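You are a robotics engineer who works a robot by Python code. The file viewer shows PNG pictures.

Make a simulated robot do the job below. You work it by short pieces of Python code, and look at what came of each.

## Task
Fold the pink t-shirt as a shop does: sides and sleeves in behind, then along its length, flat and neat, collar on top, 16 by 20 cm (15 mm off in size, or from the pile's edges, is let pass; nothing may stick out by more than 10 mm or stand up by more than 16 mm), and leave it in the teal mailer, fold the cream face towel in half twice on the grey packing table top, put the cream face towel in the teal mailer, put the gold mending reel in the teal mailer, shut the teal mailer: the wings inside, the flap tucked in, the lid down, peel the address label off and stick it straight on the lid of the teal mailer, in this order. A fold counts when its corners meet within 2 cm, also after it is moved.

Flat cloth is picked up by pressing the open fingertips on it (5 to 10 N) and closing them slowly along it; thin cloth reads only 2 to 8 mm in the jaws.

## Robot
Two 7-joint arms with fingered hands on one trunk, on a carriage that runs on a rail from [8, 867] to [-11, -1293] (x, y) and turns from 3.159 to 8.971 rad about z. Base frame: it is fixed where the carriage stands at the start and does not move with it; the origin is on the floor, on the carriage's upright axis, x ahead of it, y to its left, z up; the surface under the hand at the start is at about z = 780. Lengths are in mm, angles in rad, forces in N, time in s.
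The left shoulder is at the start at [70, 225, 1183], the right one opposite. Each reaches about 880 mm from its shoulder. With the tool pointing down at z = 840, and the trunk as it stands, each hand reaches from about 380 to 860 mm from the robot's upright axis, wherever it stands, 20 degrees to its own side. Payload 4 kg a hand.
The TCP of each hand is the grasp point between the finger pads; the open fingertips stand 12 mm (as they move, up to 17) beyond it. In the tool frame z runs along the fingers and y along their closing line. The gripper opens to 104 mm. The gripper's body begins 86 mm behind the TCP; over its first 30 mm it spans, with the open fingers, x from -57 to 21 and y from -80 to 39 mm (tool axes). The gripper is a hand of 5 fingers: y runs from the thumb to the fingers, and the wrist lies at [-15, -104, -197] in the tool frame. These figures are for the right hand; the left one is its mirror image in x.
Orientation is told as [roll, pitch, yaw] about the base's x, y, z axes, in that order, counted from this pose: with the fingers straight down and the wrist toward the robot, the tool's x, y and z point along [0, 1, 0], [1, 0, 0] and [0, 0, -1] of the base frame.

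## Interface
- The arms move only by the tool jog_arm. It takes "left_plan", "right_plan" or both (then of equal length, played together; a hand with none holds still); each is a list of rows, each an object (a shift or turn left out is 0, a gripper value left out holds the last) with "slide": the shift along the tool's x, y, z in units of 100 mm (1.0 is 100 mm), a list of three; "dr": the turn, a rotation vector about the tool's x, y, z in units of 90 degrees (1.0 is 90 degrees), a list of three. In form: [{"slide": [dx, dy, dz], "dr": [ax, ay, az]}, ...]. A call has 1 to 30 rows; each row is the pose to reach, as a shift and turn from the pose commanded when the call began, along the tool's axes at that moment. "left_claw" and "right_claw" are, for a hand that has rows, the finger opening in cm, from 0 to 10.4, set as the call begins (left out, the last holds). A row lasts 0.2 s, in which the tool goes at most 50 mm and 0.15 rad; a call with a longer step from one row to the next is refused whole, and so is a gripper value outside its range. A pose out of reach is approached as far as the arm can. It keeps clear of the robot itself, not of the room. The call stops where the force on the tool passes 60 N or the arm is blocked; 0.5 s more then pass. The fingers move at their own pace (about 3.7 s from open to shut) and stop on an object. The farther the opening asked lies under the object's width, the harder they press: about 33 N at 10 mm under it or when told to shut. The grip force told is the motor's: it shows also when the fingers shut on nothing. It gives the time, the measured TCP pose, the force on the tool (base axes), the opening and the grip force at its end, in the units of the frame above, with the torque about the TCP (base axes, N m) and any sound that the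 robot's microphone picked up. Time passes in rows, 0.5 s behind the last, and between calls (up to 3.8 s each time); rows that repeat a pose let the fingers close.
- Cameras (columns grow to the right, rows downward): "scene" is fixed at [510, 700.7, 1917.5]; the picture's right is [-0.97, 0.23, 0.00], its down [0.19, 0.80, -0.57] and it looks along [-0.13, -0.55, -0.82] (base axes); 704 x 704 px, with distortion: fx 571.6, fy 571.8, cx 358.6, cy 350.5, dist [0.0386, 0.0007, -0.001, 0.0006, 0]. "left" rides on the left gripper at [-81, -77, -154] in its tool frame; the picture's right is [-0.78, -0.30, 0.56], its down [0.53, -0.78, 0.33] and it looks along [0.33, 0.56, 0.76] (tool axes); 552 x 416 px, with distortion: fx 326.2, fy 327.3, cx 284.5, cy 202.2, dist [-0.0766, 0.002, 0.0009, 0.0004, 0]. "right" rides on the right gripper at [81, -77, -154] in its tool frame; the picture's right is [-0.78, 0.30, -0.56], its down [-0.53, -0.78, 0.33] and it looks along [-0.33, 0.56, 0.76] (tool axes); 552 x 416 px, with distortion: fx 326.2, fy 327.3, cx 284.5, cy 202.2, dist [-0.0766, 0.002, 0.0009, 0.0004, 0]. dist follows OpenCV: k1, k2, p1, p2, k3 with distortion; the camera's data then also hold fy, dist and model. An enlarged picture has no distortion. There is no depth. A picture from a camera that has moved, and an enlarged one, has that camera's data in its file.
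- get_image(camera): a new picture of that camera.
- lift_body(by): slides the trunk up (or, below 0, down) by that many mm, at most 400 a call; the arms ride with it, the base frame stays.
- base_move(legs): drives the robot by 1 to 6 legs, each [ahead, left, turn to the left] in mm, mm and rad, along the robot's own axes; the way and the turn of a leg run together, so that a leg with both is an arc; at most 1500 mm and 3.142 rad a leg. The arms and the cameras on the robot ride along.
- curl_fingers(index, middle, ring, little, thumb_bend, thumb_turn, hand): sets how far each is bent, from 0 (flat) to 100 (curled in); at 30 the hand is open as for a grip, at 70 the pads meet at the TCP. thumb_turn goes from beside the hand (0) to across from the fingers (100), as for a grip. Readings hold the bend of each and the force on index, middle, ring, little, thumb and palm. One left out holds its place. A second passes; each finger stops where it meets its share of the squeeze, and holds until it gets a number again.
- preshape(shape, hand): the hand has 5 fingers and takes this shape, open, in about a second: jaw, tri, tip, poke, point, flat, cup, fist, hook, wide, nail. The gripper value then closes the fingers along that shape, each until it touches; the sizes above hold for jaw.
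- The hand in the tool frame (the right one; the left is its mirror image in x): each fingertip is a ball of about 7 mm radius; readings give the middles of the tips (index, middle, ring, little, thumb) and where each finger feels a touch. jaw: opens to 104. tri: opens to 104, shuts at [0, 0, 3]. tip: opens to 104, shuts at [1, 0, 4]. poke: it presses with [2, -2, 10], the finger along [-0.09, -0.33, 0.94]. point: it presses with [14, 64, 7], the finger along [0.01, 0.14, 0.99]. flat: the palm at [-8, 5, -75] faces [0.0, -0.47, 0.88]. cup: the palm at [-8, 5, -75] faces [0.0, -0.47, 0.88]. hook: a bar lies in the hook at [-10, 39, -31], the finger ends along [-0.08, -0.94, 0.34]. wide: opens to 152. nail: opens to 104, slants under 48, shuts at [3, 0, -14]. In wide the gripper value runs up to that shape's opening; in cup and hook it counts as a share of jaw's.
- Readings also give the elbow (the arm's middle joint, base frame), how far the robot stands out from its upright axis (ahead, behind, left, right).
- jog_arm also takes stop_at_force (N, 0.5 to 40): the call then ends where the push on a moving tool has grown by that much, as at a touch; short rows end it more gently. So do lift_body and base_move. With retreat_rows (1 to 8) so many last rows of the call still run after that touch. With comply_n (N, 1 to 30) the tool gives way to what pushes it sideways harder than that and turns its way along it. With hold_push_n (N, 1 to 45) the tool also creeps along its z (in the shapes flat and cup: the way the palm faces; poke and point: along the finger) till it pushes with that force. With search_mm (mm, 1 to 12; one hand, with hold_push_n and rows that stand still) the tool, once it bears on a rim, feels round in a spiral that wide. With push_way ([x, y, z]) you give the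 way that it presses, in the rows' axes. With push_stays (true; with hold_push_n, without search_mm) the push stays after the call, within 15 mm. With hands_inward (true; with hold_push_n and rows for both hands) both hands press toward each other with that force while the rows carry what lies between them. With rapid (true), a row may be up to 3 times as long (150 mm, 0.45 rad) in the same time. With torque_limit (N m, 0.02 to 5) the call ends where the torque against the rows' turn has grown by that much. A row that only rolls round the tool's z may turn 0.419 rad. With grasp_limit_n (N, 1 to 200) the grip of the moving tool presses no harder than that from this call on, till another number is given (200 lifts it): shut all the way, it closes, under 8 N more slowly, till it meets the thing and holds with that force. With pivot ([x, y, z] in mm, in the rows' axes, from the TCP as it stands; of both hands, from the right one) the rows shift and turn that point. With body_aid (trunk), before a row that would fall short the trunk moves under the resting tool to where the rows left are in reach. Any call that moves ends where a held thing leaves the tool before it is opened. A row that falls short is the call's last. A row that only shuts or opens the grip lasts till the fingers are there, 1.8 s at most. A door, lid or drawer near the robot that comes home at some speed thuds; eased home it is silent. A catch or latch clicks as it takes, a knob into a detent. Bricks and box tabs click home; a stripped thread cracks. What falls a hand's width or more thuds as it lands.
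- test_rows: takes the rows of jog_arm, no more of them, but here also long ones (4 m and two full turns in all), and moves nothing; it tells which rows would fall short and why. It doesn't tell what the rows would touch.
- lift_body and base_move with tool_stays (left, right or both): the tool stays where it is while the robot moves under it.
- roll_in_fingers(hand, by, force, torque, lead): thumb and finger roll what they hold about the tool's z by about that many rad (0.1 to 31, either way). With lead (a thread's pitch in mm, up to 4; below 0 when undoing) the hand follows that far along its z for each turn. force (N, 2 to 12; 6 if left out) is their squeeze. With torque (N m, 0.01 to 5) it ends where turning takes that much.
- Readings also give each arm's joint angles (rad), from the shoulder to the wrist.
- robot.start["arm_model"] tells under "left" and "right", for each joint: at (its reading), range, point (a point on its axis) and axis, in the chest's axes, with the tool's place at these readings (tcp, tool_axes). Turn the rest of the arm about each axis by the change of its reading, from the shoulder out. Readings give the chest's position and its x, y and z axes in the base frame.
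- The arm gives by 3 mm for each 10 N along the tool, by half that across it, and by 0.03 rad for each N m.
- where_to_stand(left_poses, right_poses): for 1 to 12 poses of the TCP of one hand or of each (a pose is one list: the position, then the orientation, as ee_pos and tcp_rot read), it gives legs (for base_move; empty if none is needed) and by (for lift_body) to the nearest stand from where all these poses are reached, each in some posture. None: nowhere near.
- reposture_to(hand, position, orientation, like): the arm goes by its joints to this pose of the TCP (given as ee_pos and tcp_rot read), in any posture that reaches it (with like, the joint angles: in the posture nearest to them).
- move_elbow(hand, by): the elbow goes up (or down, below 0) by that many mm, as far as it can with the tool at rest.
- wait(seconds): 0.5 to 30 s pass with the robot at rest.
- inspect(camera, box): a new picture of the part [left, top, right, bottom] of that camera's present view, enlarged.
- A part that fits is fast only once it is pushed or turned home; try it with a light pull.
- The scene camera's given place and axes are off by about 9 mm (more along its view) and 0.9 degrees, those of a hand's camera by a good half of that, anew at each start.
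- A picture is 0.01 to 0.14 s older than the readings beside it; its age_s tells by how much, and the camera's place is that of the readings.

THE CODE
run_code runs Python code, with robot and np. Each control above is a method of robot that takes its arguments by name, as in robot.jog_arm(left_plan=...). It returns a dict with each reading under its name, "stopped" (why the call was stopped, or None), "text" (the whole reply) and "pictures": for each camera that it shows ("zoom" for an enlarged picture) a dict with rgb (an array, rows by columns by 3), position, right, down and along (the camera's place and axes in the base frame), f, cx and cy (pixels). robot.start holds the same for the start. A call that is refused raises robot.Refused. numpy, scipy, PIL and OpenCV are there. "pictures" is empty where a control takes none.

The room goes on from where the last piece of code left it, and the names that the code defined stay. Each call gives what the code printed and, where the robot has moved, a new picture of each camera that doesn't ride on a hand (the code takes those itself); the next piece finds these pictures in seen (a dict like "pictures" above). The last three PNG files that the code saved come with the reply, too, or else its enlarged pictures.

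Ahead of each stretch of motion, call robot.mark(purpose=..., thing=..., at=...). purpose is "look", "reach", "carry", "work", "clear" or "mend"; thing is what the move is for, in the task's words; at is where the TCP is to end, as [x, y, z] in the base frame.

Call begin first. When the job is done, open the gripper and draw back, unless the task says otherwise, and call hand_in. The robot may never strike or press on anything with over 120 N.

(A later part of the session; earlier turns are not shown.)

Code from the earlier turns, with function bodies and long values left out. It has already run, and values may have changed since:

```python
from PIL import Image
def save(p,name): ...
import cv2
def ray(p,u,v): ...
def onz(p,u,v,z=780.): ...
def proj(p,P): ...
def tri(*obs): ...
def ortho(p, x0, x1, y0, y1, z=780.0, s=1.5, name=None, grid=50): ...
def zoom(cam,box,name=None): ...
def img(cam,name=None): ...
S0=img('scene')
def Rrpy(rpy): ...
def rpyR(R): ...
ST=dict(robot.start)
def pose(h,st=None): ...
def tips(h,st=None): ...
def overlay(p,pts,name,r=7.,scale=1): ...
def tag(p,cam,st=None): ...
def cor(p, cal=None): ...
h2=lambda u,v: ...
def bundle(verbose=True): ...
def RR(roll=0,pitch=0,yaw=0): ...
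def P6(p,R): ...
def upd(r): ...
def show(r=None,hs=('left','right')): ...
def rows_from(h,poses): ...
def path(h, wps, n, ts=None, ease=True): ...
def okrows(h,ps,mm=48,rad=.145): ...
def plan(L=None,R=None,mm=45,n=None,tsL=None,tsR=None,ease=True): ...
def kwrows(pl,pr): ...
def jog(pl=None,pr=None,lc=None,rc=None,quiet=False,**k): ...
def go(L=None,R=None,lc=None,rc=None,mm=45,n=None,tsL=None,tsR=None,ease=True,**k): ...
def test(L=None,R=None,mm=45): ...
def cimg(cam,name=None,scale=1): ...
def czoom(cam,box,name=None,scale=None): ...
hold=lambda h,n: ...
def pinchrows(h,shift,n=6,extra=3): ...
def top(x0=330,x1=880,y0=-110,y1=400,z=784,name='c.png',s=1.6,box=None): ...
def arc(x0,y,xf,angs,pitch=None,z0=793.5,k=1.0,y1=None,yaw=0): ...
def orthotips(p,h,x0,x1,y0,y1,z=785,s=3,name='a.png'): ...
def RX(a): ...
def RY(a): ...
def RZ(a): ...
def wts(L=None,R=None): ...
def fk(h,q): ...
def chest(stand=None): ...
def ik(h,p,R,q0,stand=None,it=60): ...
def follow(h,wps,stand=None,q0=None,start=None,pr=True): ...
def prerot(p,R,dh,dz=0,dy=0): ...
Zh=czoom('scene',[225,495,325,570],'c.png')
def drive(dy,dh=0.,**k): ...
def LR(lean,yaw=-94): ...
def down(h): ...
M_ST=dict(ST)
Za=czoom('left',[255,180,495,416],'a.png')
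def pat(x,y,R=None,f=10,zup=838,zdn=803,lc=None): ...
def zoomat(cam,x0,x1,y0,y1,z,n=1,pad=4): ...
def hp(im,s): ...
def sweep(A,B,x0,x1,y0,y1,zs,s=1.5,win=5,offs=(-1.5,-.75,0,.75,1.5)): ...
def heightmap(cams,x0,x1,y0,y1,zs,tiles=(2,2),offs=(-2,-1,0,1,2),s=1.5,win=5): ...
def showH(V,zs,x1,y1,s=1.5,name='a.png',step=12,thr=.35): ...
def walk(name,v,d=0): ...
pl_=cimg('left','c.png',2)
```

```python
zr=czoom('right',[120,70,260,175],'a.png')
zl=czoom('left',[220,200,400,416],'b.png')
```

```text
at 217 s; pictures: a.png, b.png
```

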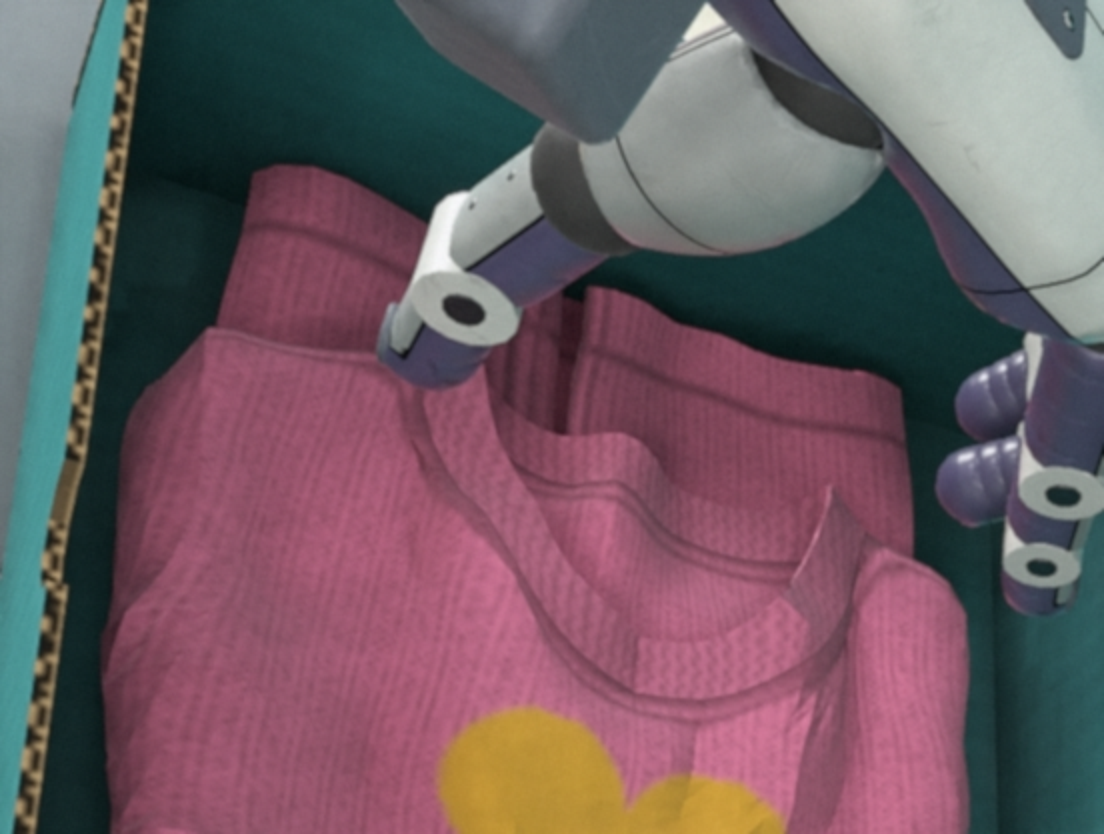

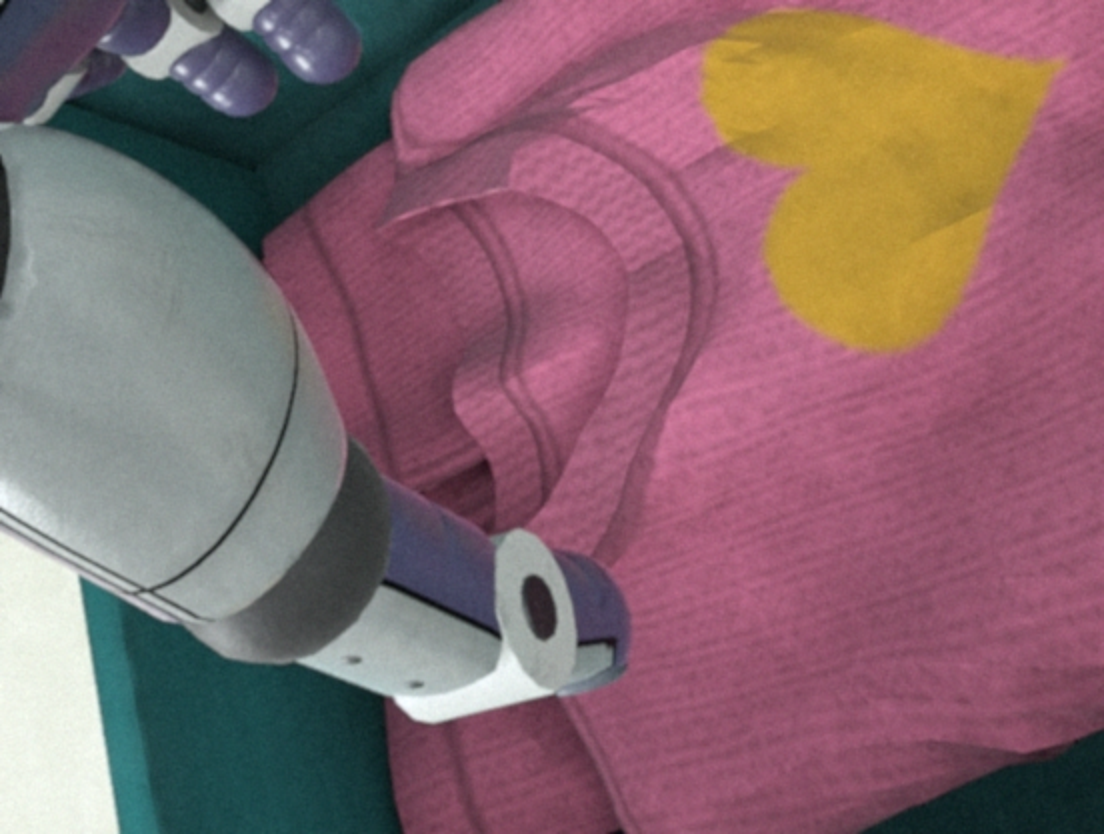

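```python
def T2(a,b,nm):
    print(nm,tri((cor(zr),*h2(*a)),(cor(zl),*h2(*b))))
T2((831,487),(381,228),'far collar tip')
T2((628,436),(455,375),'back neck ridge')
T2((640,640),(628,272),'front neck centre')
T2((626,806),(803,171),'heart notch')
T2((900,385),(264,243),'far hem corner')
T2((207,328),(628,832),'near shoulder')
T2((792,585),(510,188),'collar kink')
T2((620,484),(500,378),'neck seam ridge')
for zz in (795,805):print(zz,onz(cor(zr),*h2(280,168),zz),onz(cor(zr),*h2(590,288),zz))
```

```text
far collar tip (array([ 516.2, -453.6,  792.1]), [0.3, 0.3])
back neck ridge (array([ 463.5, -471.8,  815.8]), [2.4, 2.4])
front neck centre (array([ 472.9, -505.4,  793.9]), [0.3, 0.3])
heart notch (array([ 467.7, -548.5,  802.7]), [0.1, 0.1])
far hem corner (array([ 536. , -416.3,  787.1]), [0.2, 0.2])
near shoulder (array([ 386.3, -455.4,  787.1]), [0.1, 0.1])
collar kink (array([ 497. , -495.4,  811.3]), [1.3, 1.3])
neck seam ridge (array([ 468.4, -468.5,  792.7]), [0.6, 0.6])
795 [ 395.4 -418.7  795. ] [ 459.  -423.6  795. ]
805 [ 393.6 -426.9  805. ] [ 455.8 -431.7  805. ]
at 217 s; pictures: none, as the robot has not moved
```

```python
robot.mark(purpose='mend',thing='pink t-shirt',at=[468,-480,805])
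r=upd(robot.preshape(shape='tip',hand='left')); show(r,['left']); print(ST['left_fingertips'],ST['left_bend'])
zr=czoom('right',[90,0,330,200],'a.png')
```

```text
left [ 464.  -506.7  872.5] [-0.1  0.  -3.6] F [0.0, 0.1, 0.0] open 96.2 grip 0.1 ff [0.0, 0.0, 0.1, 0.0, 0.0, 0.1] elbow [203.0, -215.0, 1000.0]
[[-0.4, 58.0, 1.6], [9.4, -3.2, -42.8], [25.1, -6.5, -51.7], [36.7, -8.9, -55.2], [-0.3, -59.2, 1.3]] [31.0, 90.0, 93.0, 93.0, 31.0, 97.0]
at 218 s; pictures: scene, a.png
```

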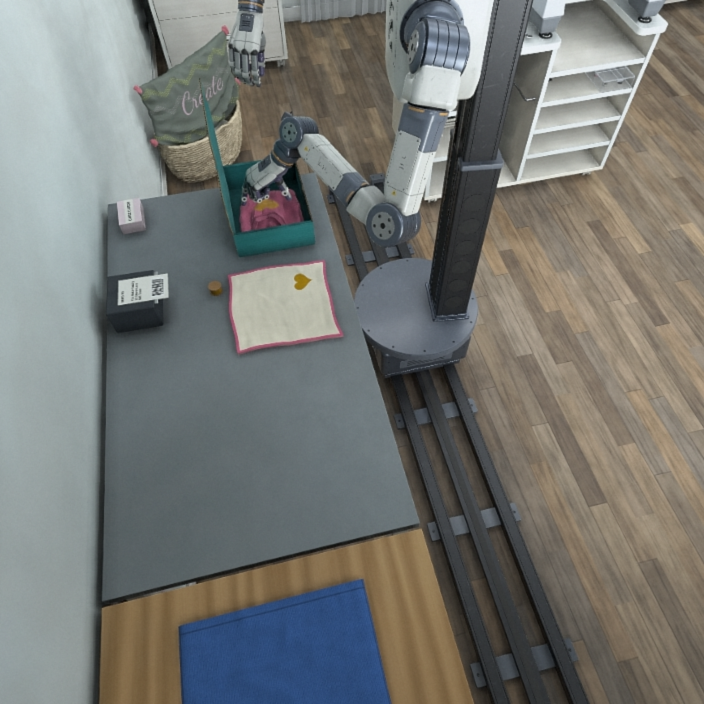

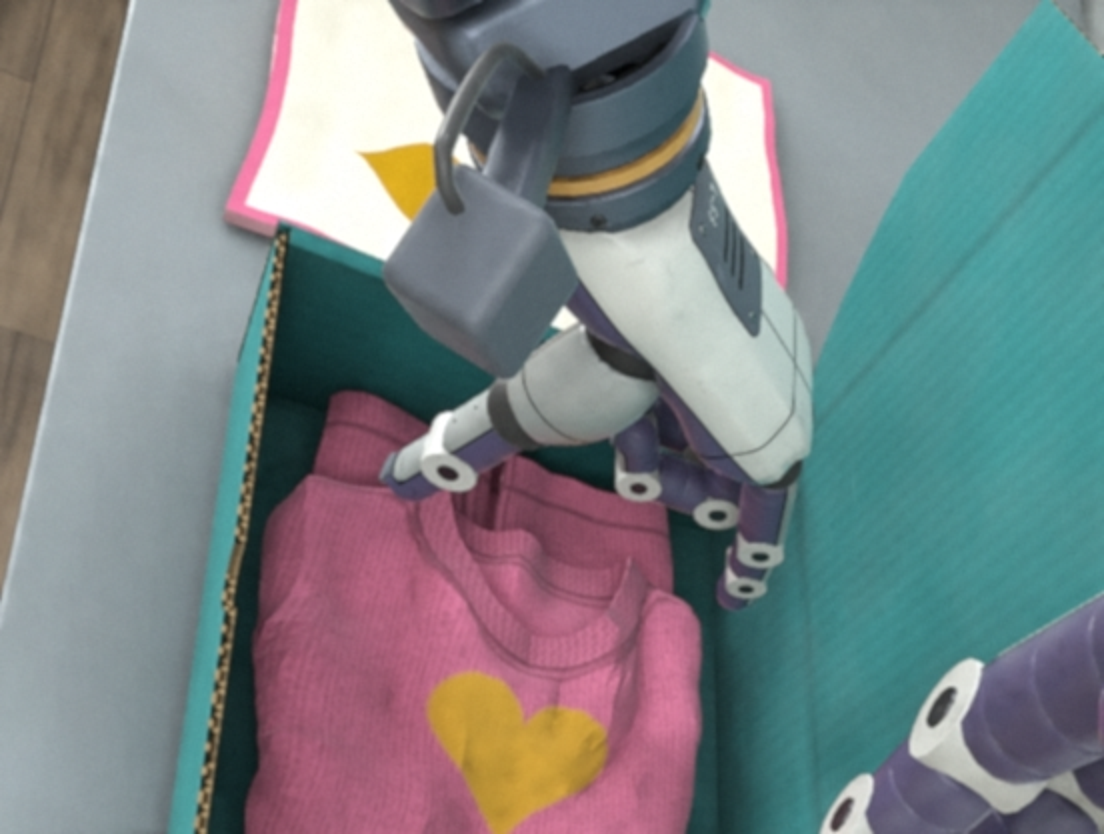

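```python
Rn=LR(25,0); print(Rn[:,2],Rn[:,0])
t=test(L=[((470,-487,826),Rn),((470,-487,803),Rn),((470,-449,818),Rn)])
```

```text
[ 0.   0.4 -0.9] [0.  0.9 0.4]
6 every row is in reach
left fingertips at the last pose, as now bent (base frame): [[528.0, -449.0, 817.0], [467.0, -461.0, 865.0], [463.0, -451.0, 880.0], [461.0, -443.0, 890.0], [410.0, -449.0, 817.0]]
at 220 s; pictures: scene
```

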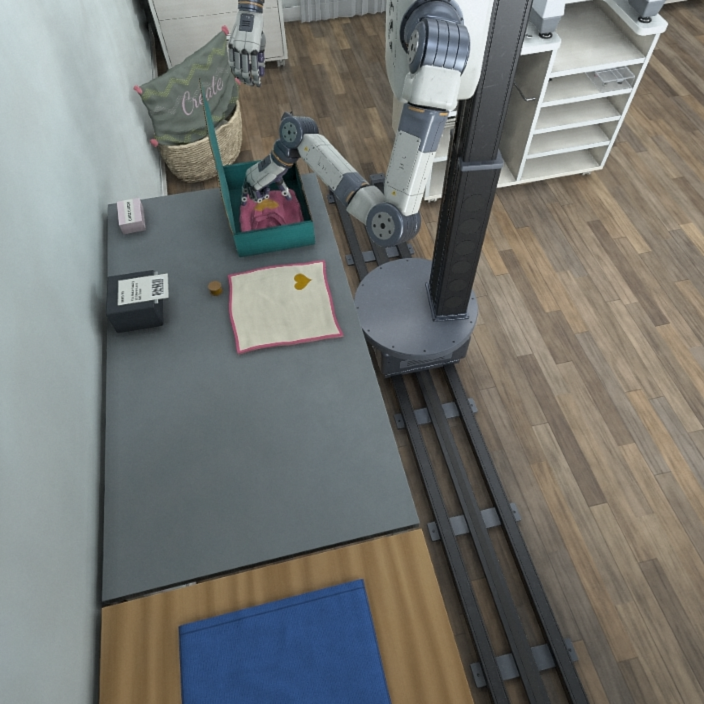

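```python
go(L=[((470,-487,826),Rn)],lc=18,n=13)
print(tips('left'))
zl=czoom('left',[150,120,450,346],'a.png')
zr=czoom('right',[90,50,290,280],'b.png')
```

```text
left [ 470.1 -487.6  825.7] [24.9  0.2 -0.2] F [0.5, 0.3, 0.2] open 17.4 grip 0.1 ff [0.0, 0.0, 0.1, 0.0, 0.0, 0.0] elbow [227.0, -268.0, 993.0]
[[ 485.5 -485.9  822.1]
 [ 467.5 -499.3  871.9]
 [ 462.9 -487.9  886.9]
 [ 461.3 -481.7  896.5]
 [ 453.1 -486.1  822.8]]
at 225 s; pictures: scene, a.png, b.png
```

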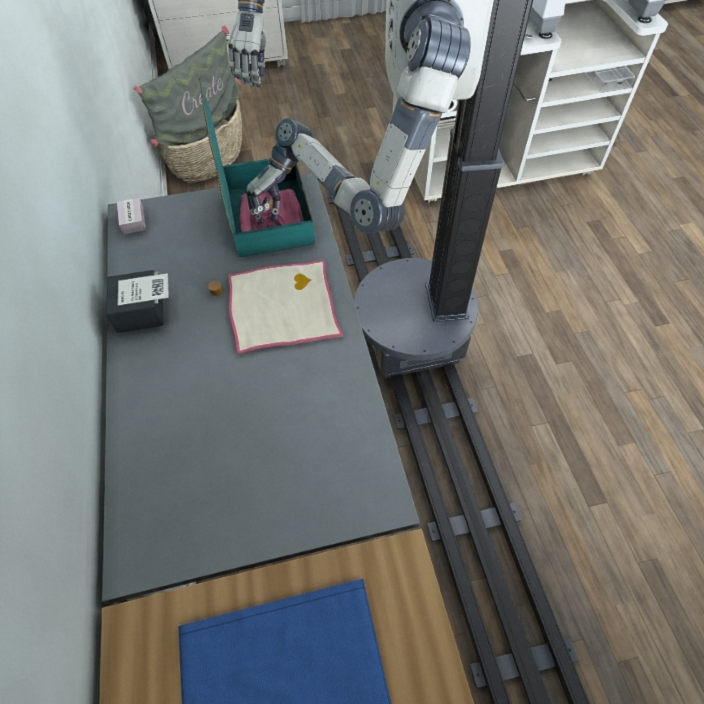

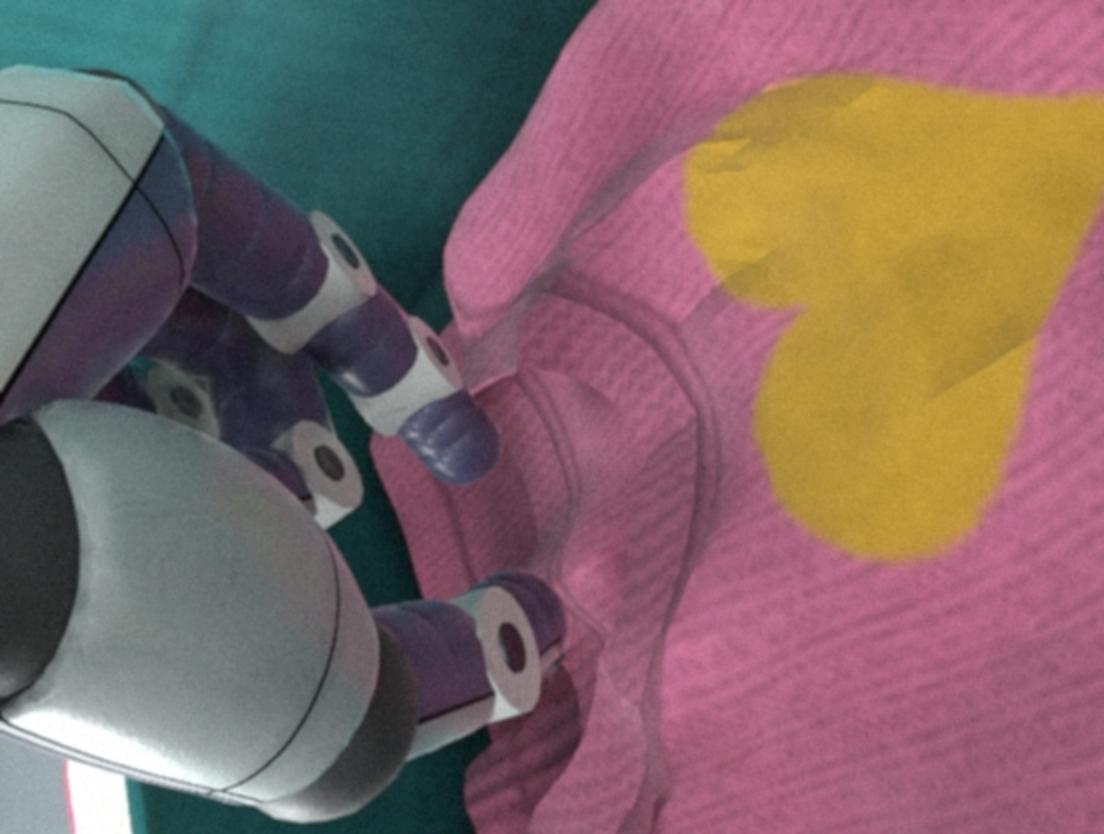

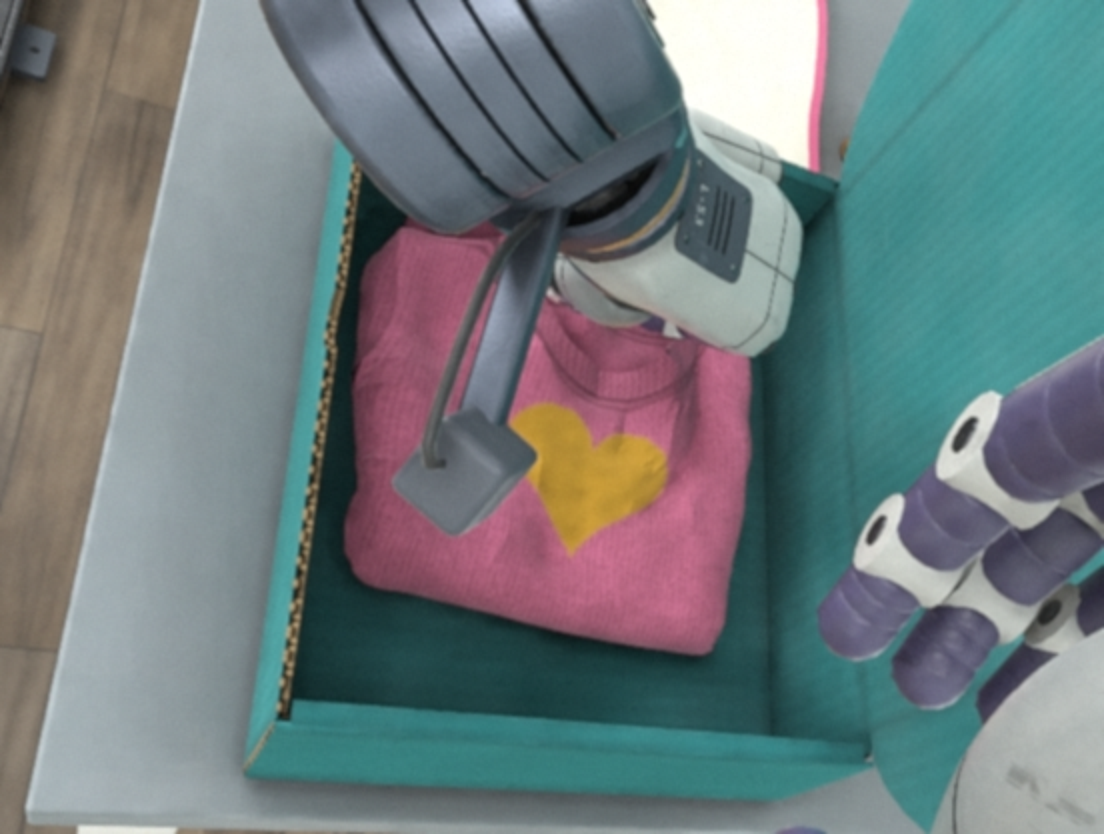

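```python
zo=pl_  # earlier left picture (2x saved)
def T3(a,b,nm): print(nm,tri((cor(zl),*h2(*a)),(cor(zo),*h2(*b))))
T3((805,310),(754,493),'notch')
T3((700,450),(694,550),'front seam centre?')
T3((372,437),(468,530),'far hem corner')
T3((466,335),(543,485),'far shoulder/neck seam')
im=np.array(Image.open('a.png'))
for zz in (796,804):
    uv,_=proj(cor(zl),[(453,-486,zz),(485.5,-486,zz)])
    for u,v in uv: cv2.circle(im,(int(2*u),int(2*v)),8,(0,255,0) if zz==796 else (0,0,255),2)
Image.fromarray(im).save('a.png')
```

```text
notch (array([ 465.9, -548.4,  808.6]), [0.0, 0.0])
front seam centre? (array([ 461.7, -519.6,  806.6]), [0.7, 0.7])
far hem corner (array([ 527.6, -425.2,  800.1]), [0.6, 0.6])
far shoulder/neck seam (array([ 523.6, -469.7,  799.9]), [0.7, 0.7])
at 225 s; pictures: a.png
```

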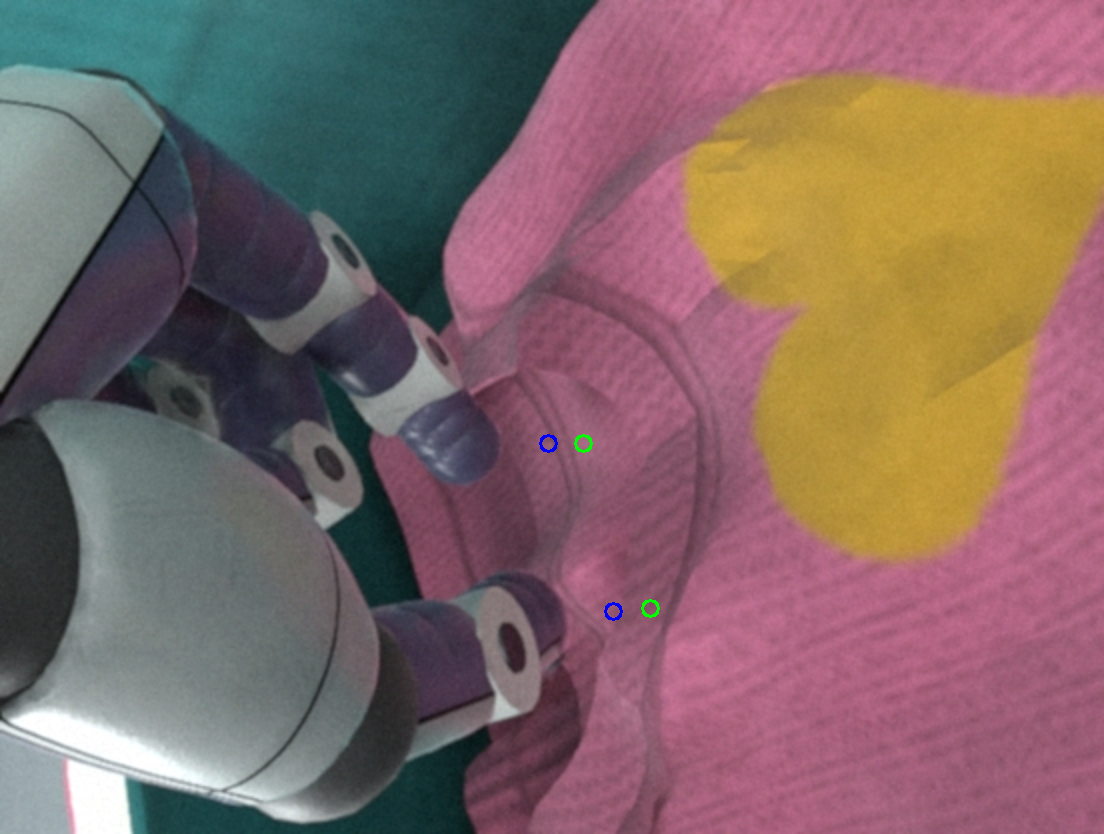

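```python
go(L=[((471.5,-487,810),Rn)],n=3,quiet=True)
r=jog(hold('left',5),hold_push_n=3.5,push_way=down('left'))
r=jog(hold('left',6),lc=0,hold_push_n=3.5,push_way=down('left'),grasp_limit_n=10)
zl=czoom('left',[150,120,450,346],'a.png')
```

```text
left [ 471.5 -486.6  803.8] [25.3  0.1  0.3] F [0.7, 0.5, 0.3] open 17.5 grip 0.0 ff [0.0, 0.0, 0.0, 0.1, 0.0, 0.0] elbow [223.0, -272.0, 991.0]
left [ 471.4 -486.8  799. ] [25.3  0.   0.3] F [0.3, -0.4, 2.7] open 0.0 grip 10.0 ff [0.1, 0.0, 0.1, 0.0, 0.0, 0.0] elbow [221.0, -273.0, 989.9]
at 230 s; pictures: scene, a.png
```

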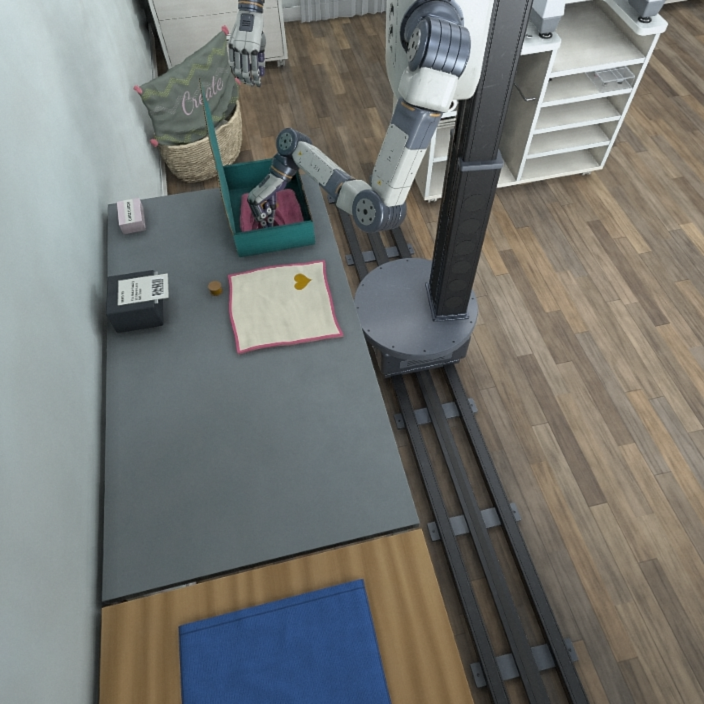

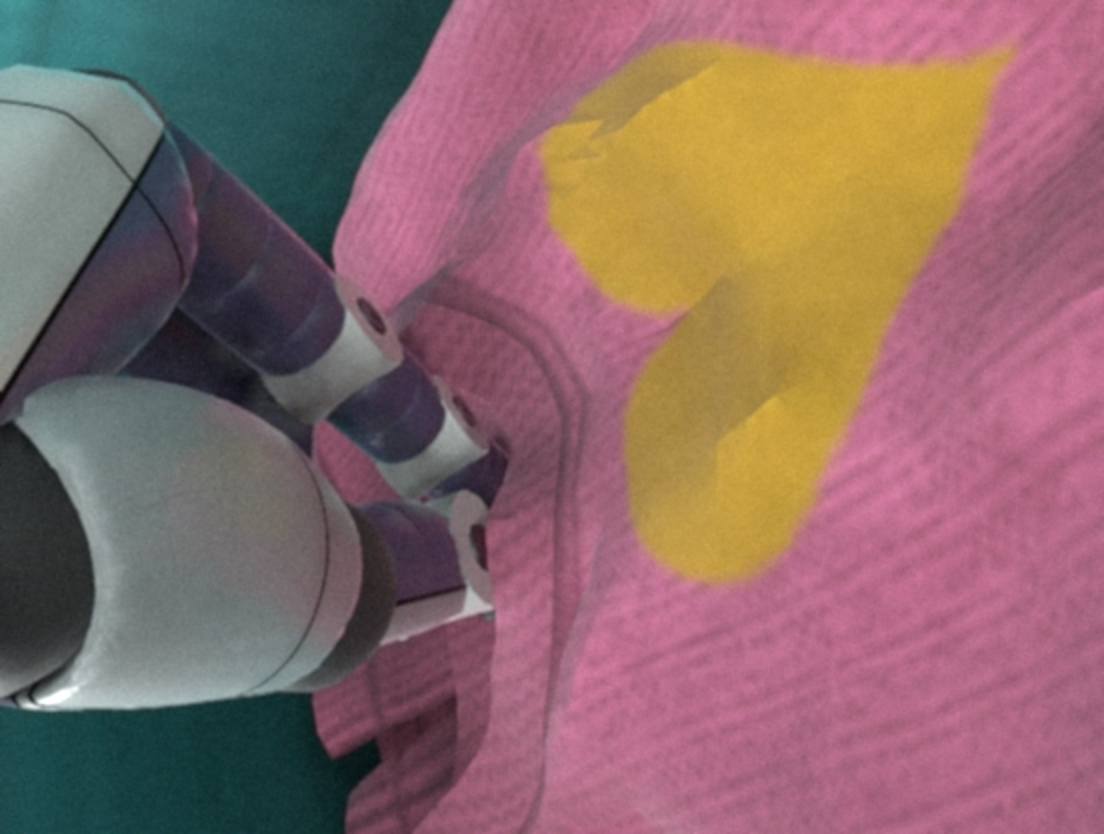

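```python
robot.mark(purpose='work',thing='pink t-shirt',at=[470,-450,818])
zb0=czoom('right',[90,50,290,280])
go(L=[((471,-485,814),Rn),((470.5,-472,820),Rn)],n=6)
zl=czoom('left',[150,120,450,416],'a.png')
zr=czoom('right',[90,50,290,280],'b.png')
top(340,580,-700,-400,803,'c.png',3)
```

```text
left [ 471.3 -472.2  819.1] [24.7 -0.3 -0.2] F [0.4, 0.3, -0.1] open 0.0 grip 10.5 ff [0.0, 0.0, 0.1, 0.1, 0.0, 0.1] elbow [220.0, -255.0, 993.0]
at 233 s; pictures: scene, a.png, b.png, c.png
```

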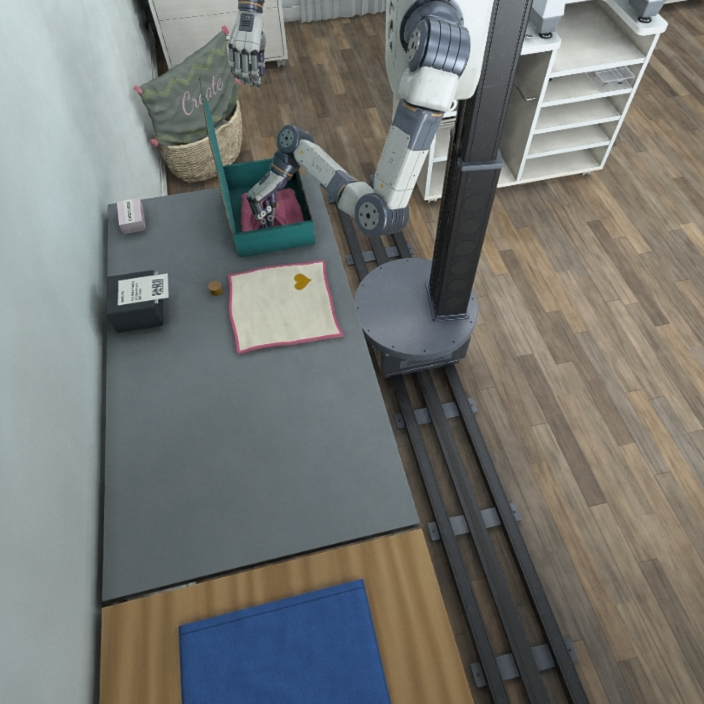

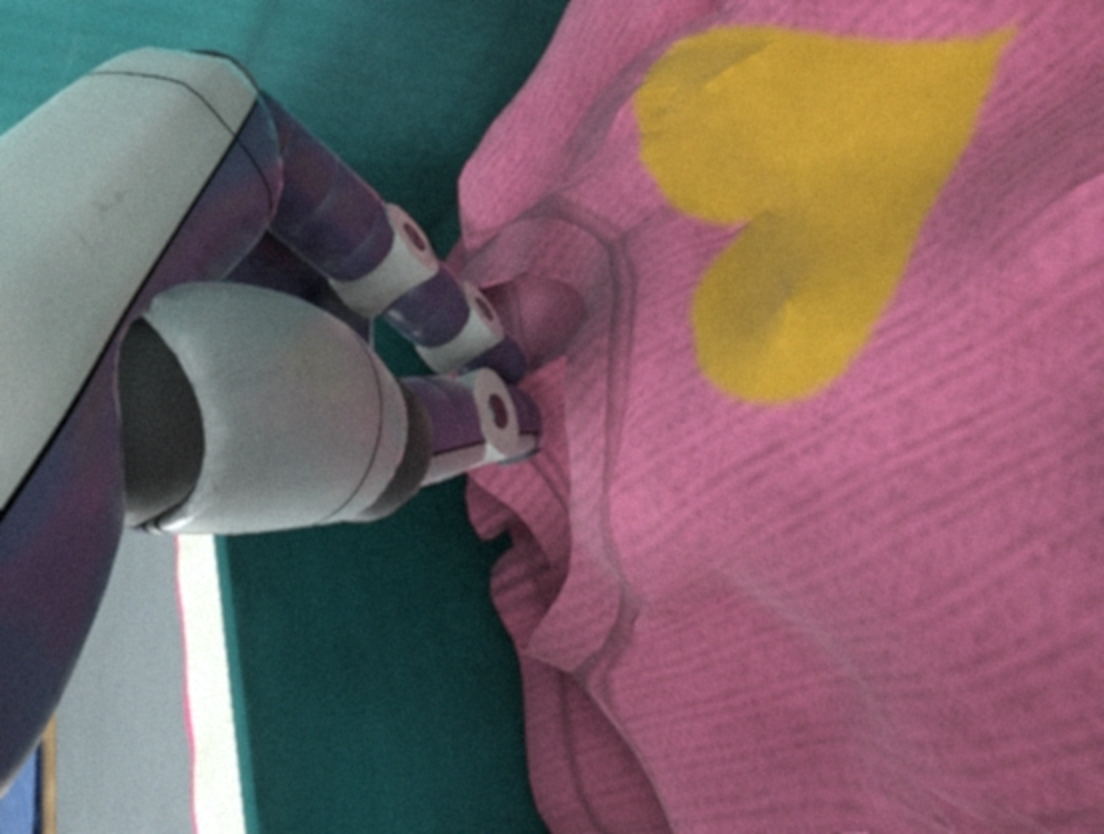

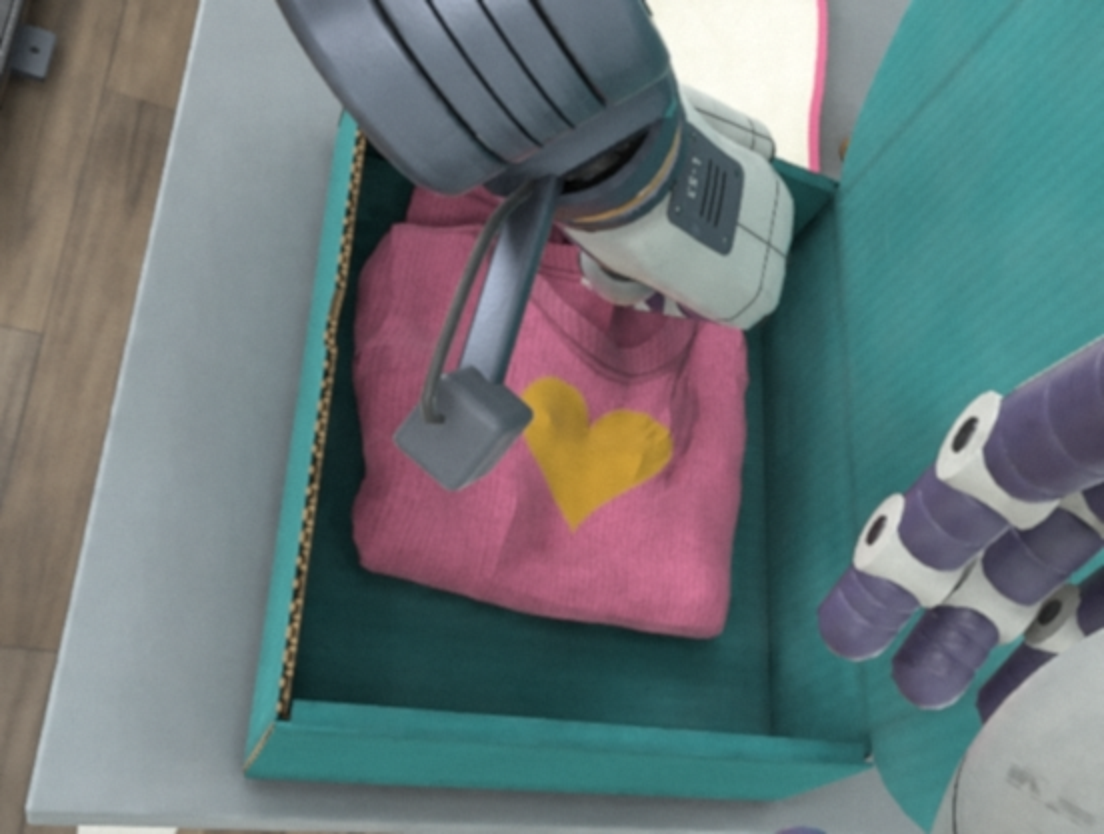

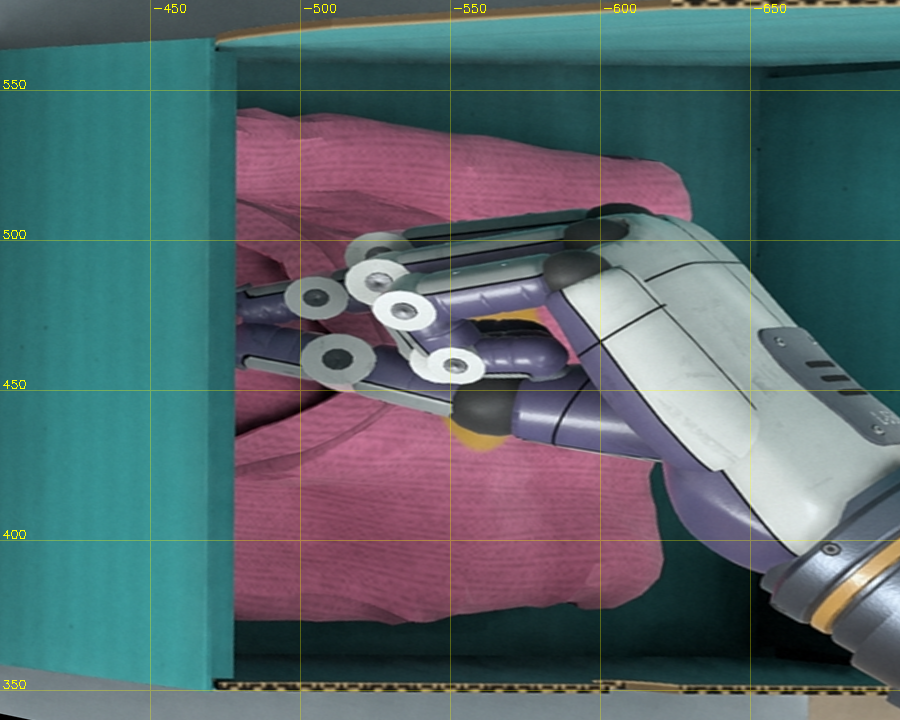

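```python
go(L=[((469.5,-450,821),Rn)],n=7)
zl=czoom('left',[150,120,450,416],'a.png')
zr=czoom('right',[90,50,290,280],'b.png')
ortho(cor(zr),340,580,-700,-400,z=803,s=3,name='c.png',grid=20)
```

```text
left [ 468.9 -449.9  820.8] [25.2  0.1  0.3] F [0.5, 0.0, 0.1] open 0.0 grip 10.0 ff [0.0, 0.0, 0.0, 0.0, 0.1, 0.0] elbow [215.0, -238.0, 996.0]
at 235 s; pictures: scene, a.png, b.png, c.png
```

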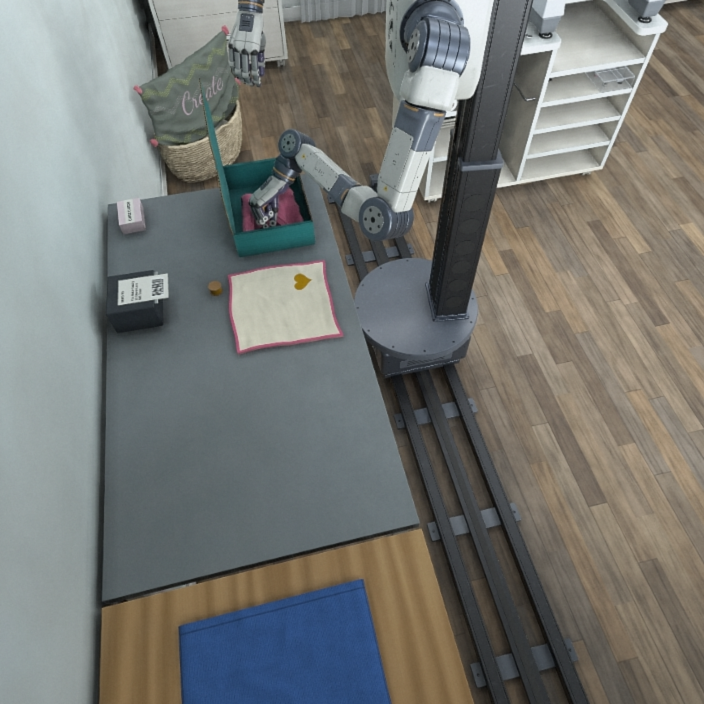

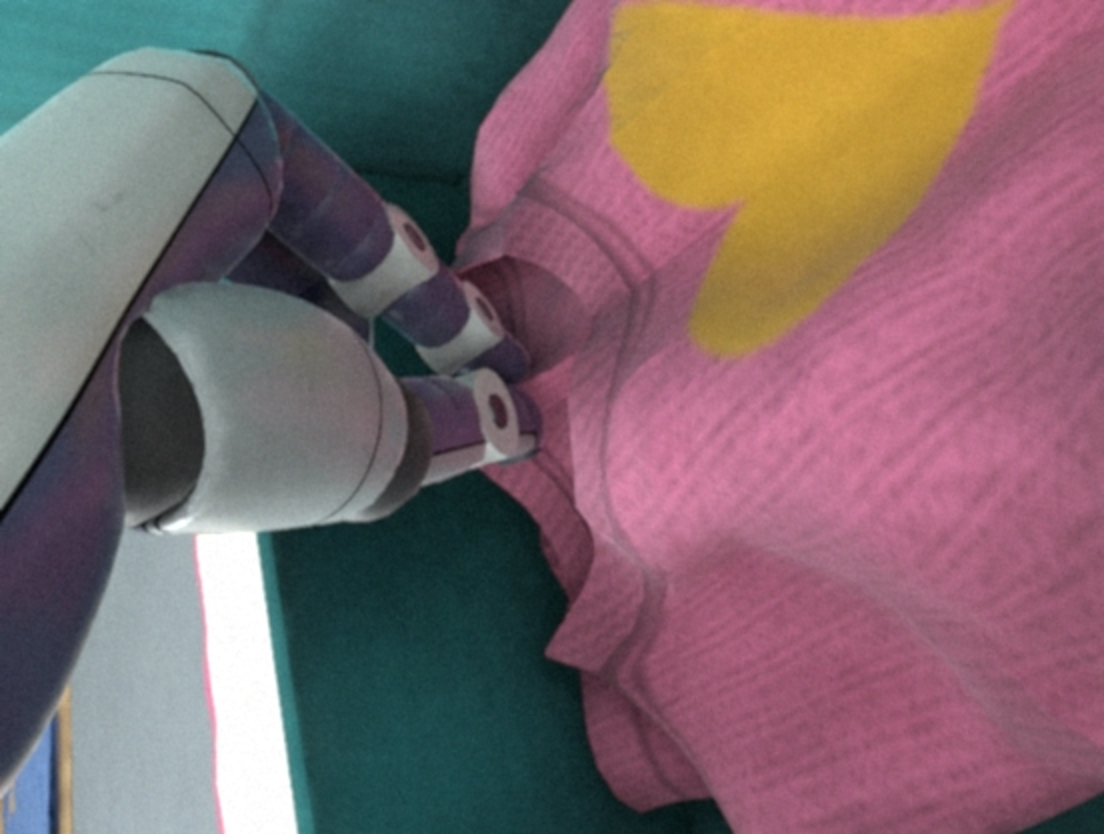

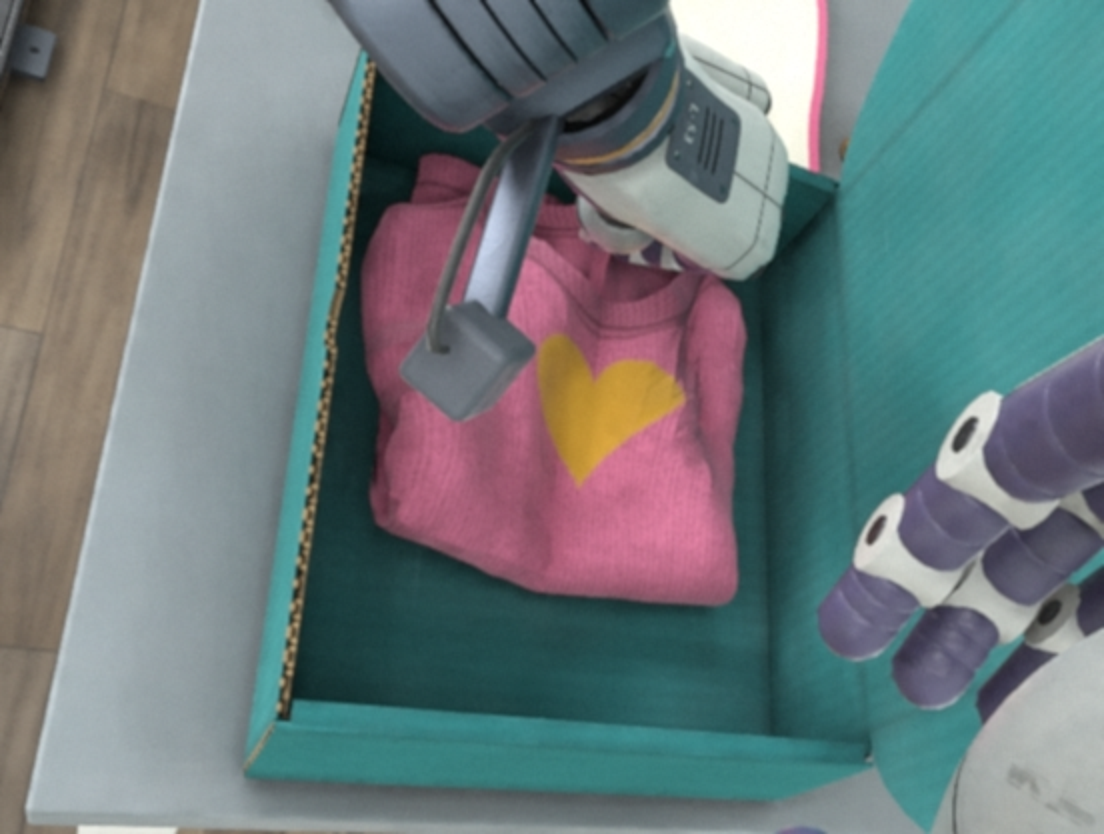

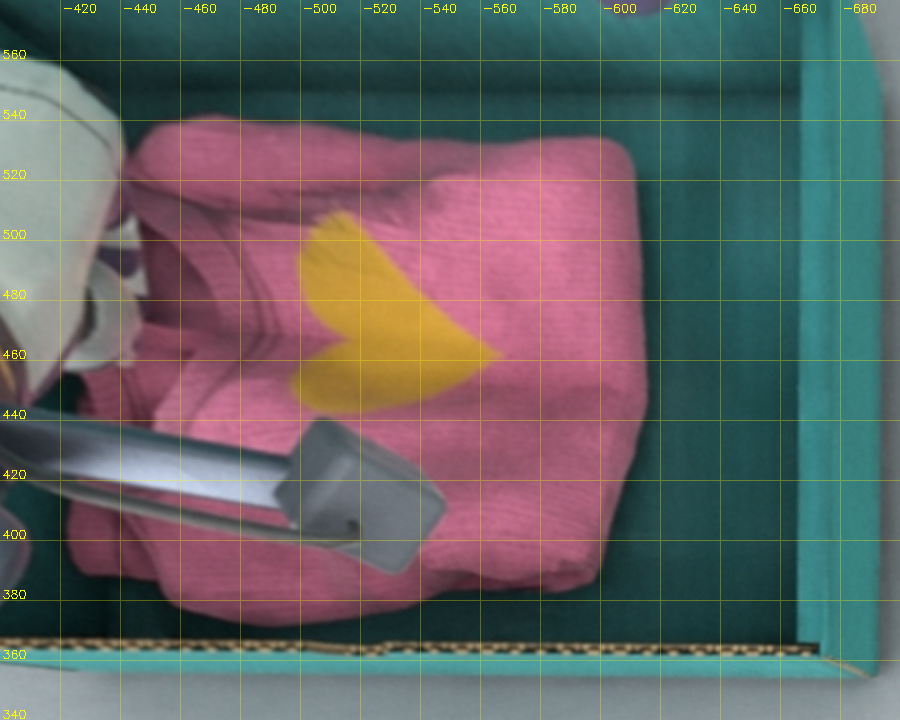

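```python
go(L=[((469,-450,804),Rn)],n=4,quiet=True)
robot.mark(purpose='clear',thing='pink t-shirt',at=[462,-480,900])
p0,R0_=pose('left')
jog(hold('left',3),lc=20,quiet=True)
go(L=[((468,-450,830),Rn),((462,-480,900),RR(0,0,0))],lc=30,n=8)
zr=czoom('right',[90,50,290,280],'b.png')
ortho(cor(zr),340,580,-700,-400,z=803,s=3,name='c.png',grid=20)
zl=cimg('left','a.png',2)
```

```text
left [ 461.8 -479.7  900.4] [ 0.1 -0.2  0. ] F [-0.1, 0.1, -0.2] open 28.6 grip 0.0 ff [0.1, 0.0, 0.0, 0.1, 0.0, 0.0] elbow [195.0, -205.0, 1001.0]
at 240 s; pictures: scene, b.png, c.png, a.png
```

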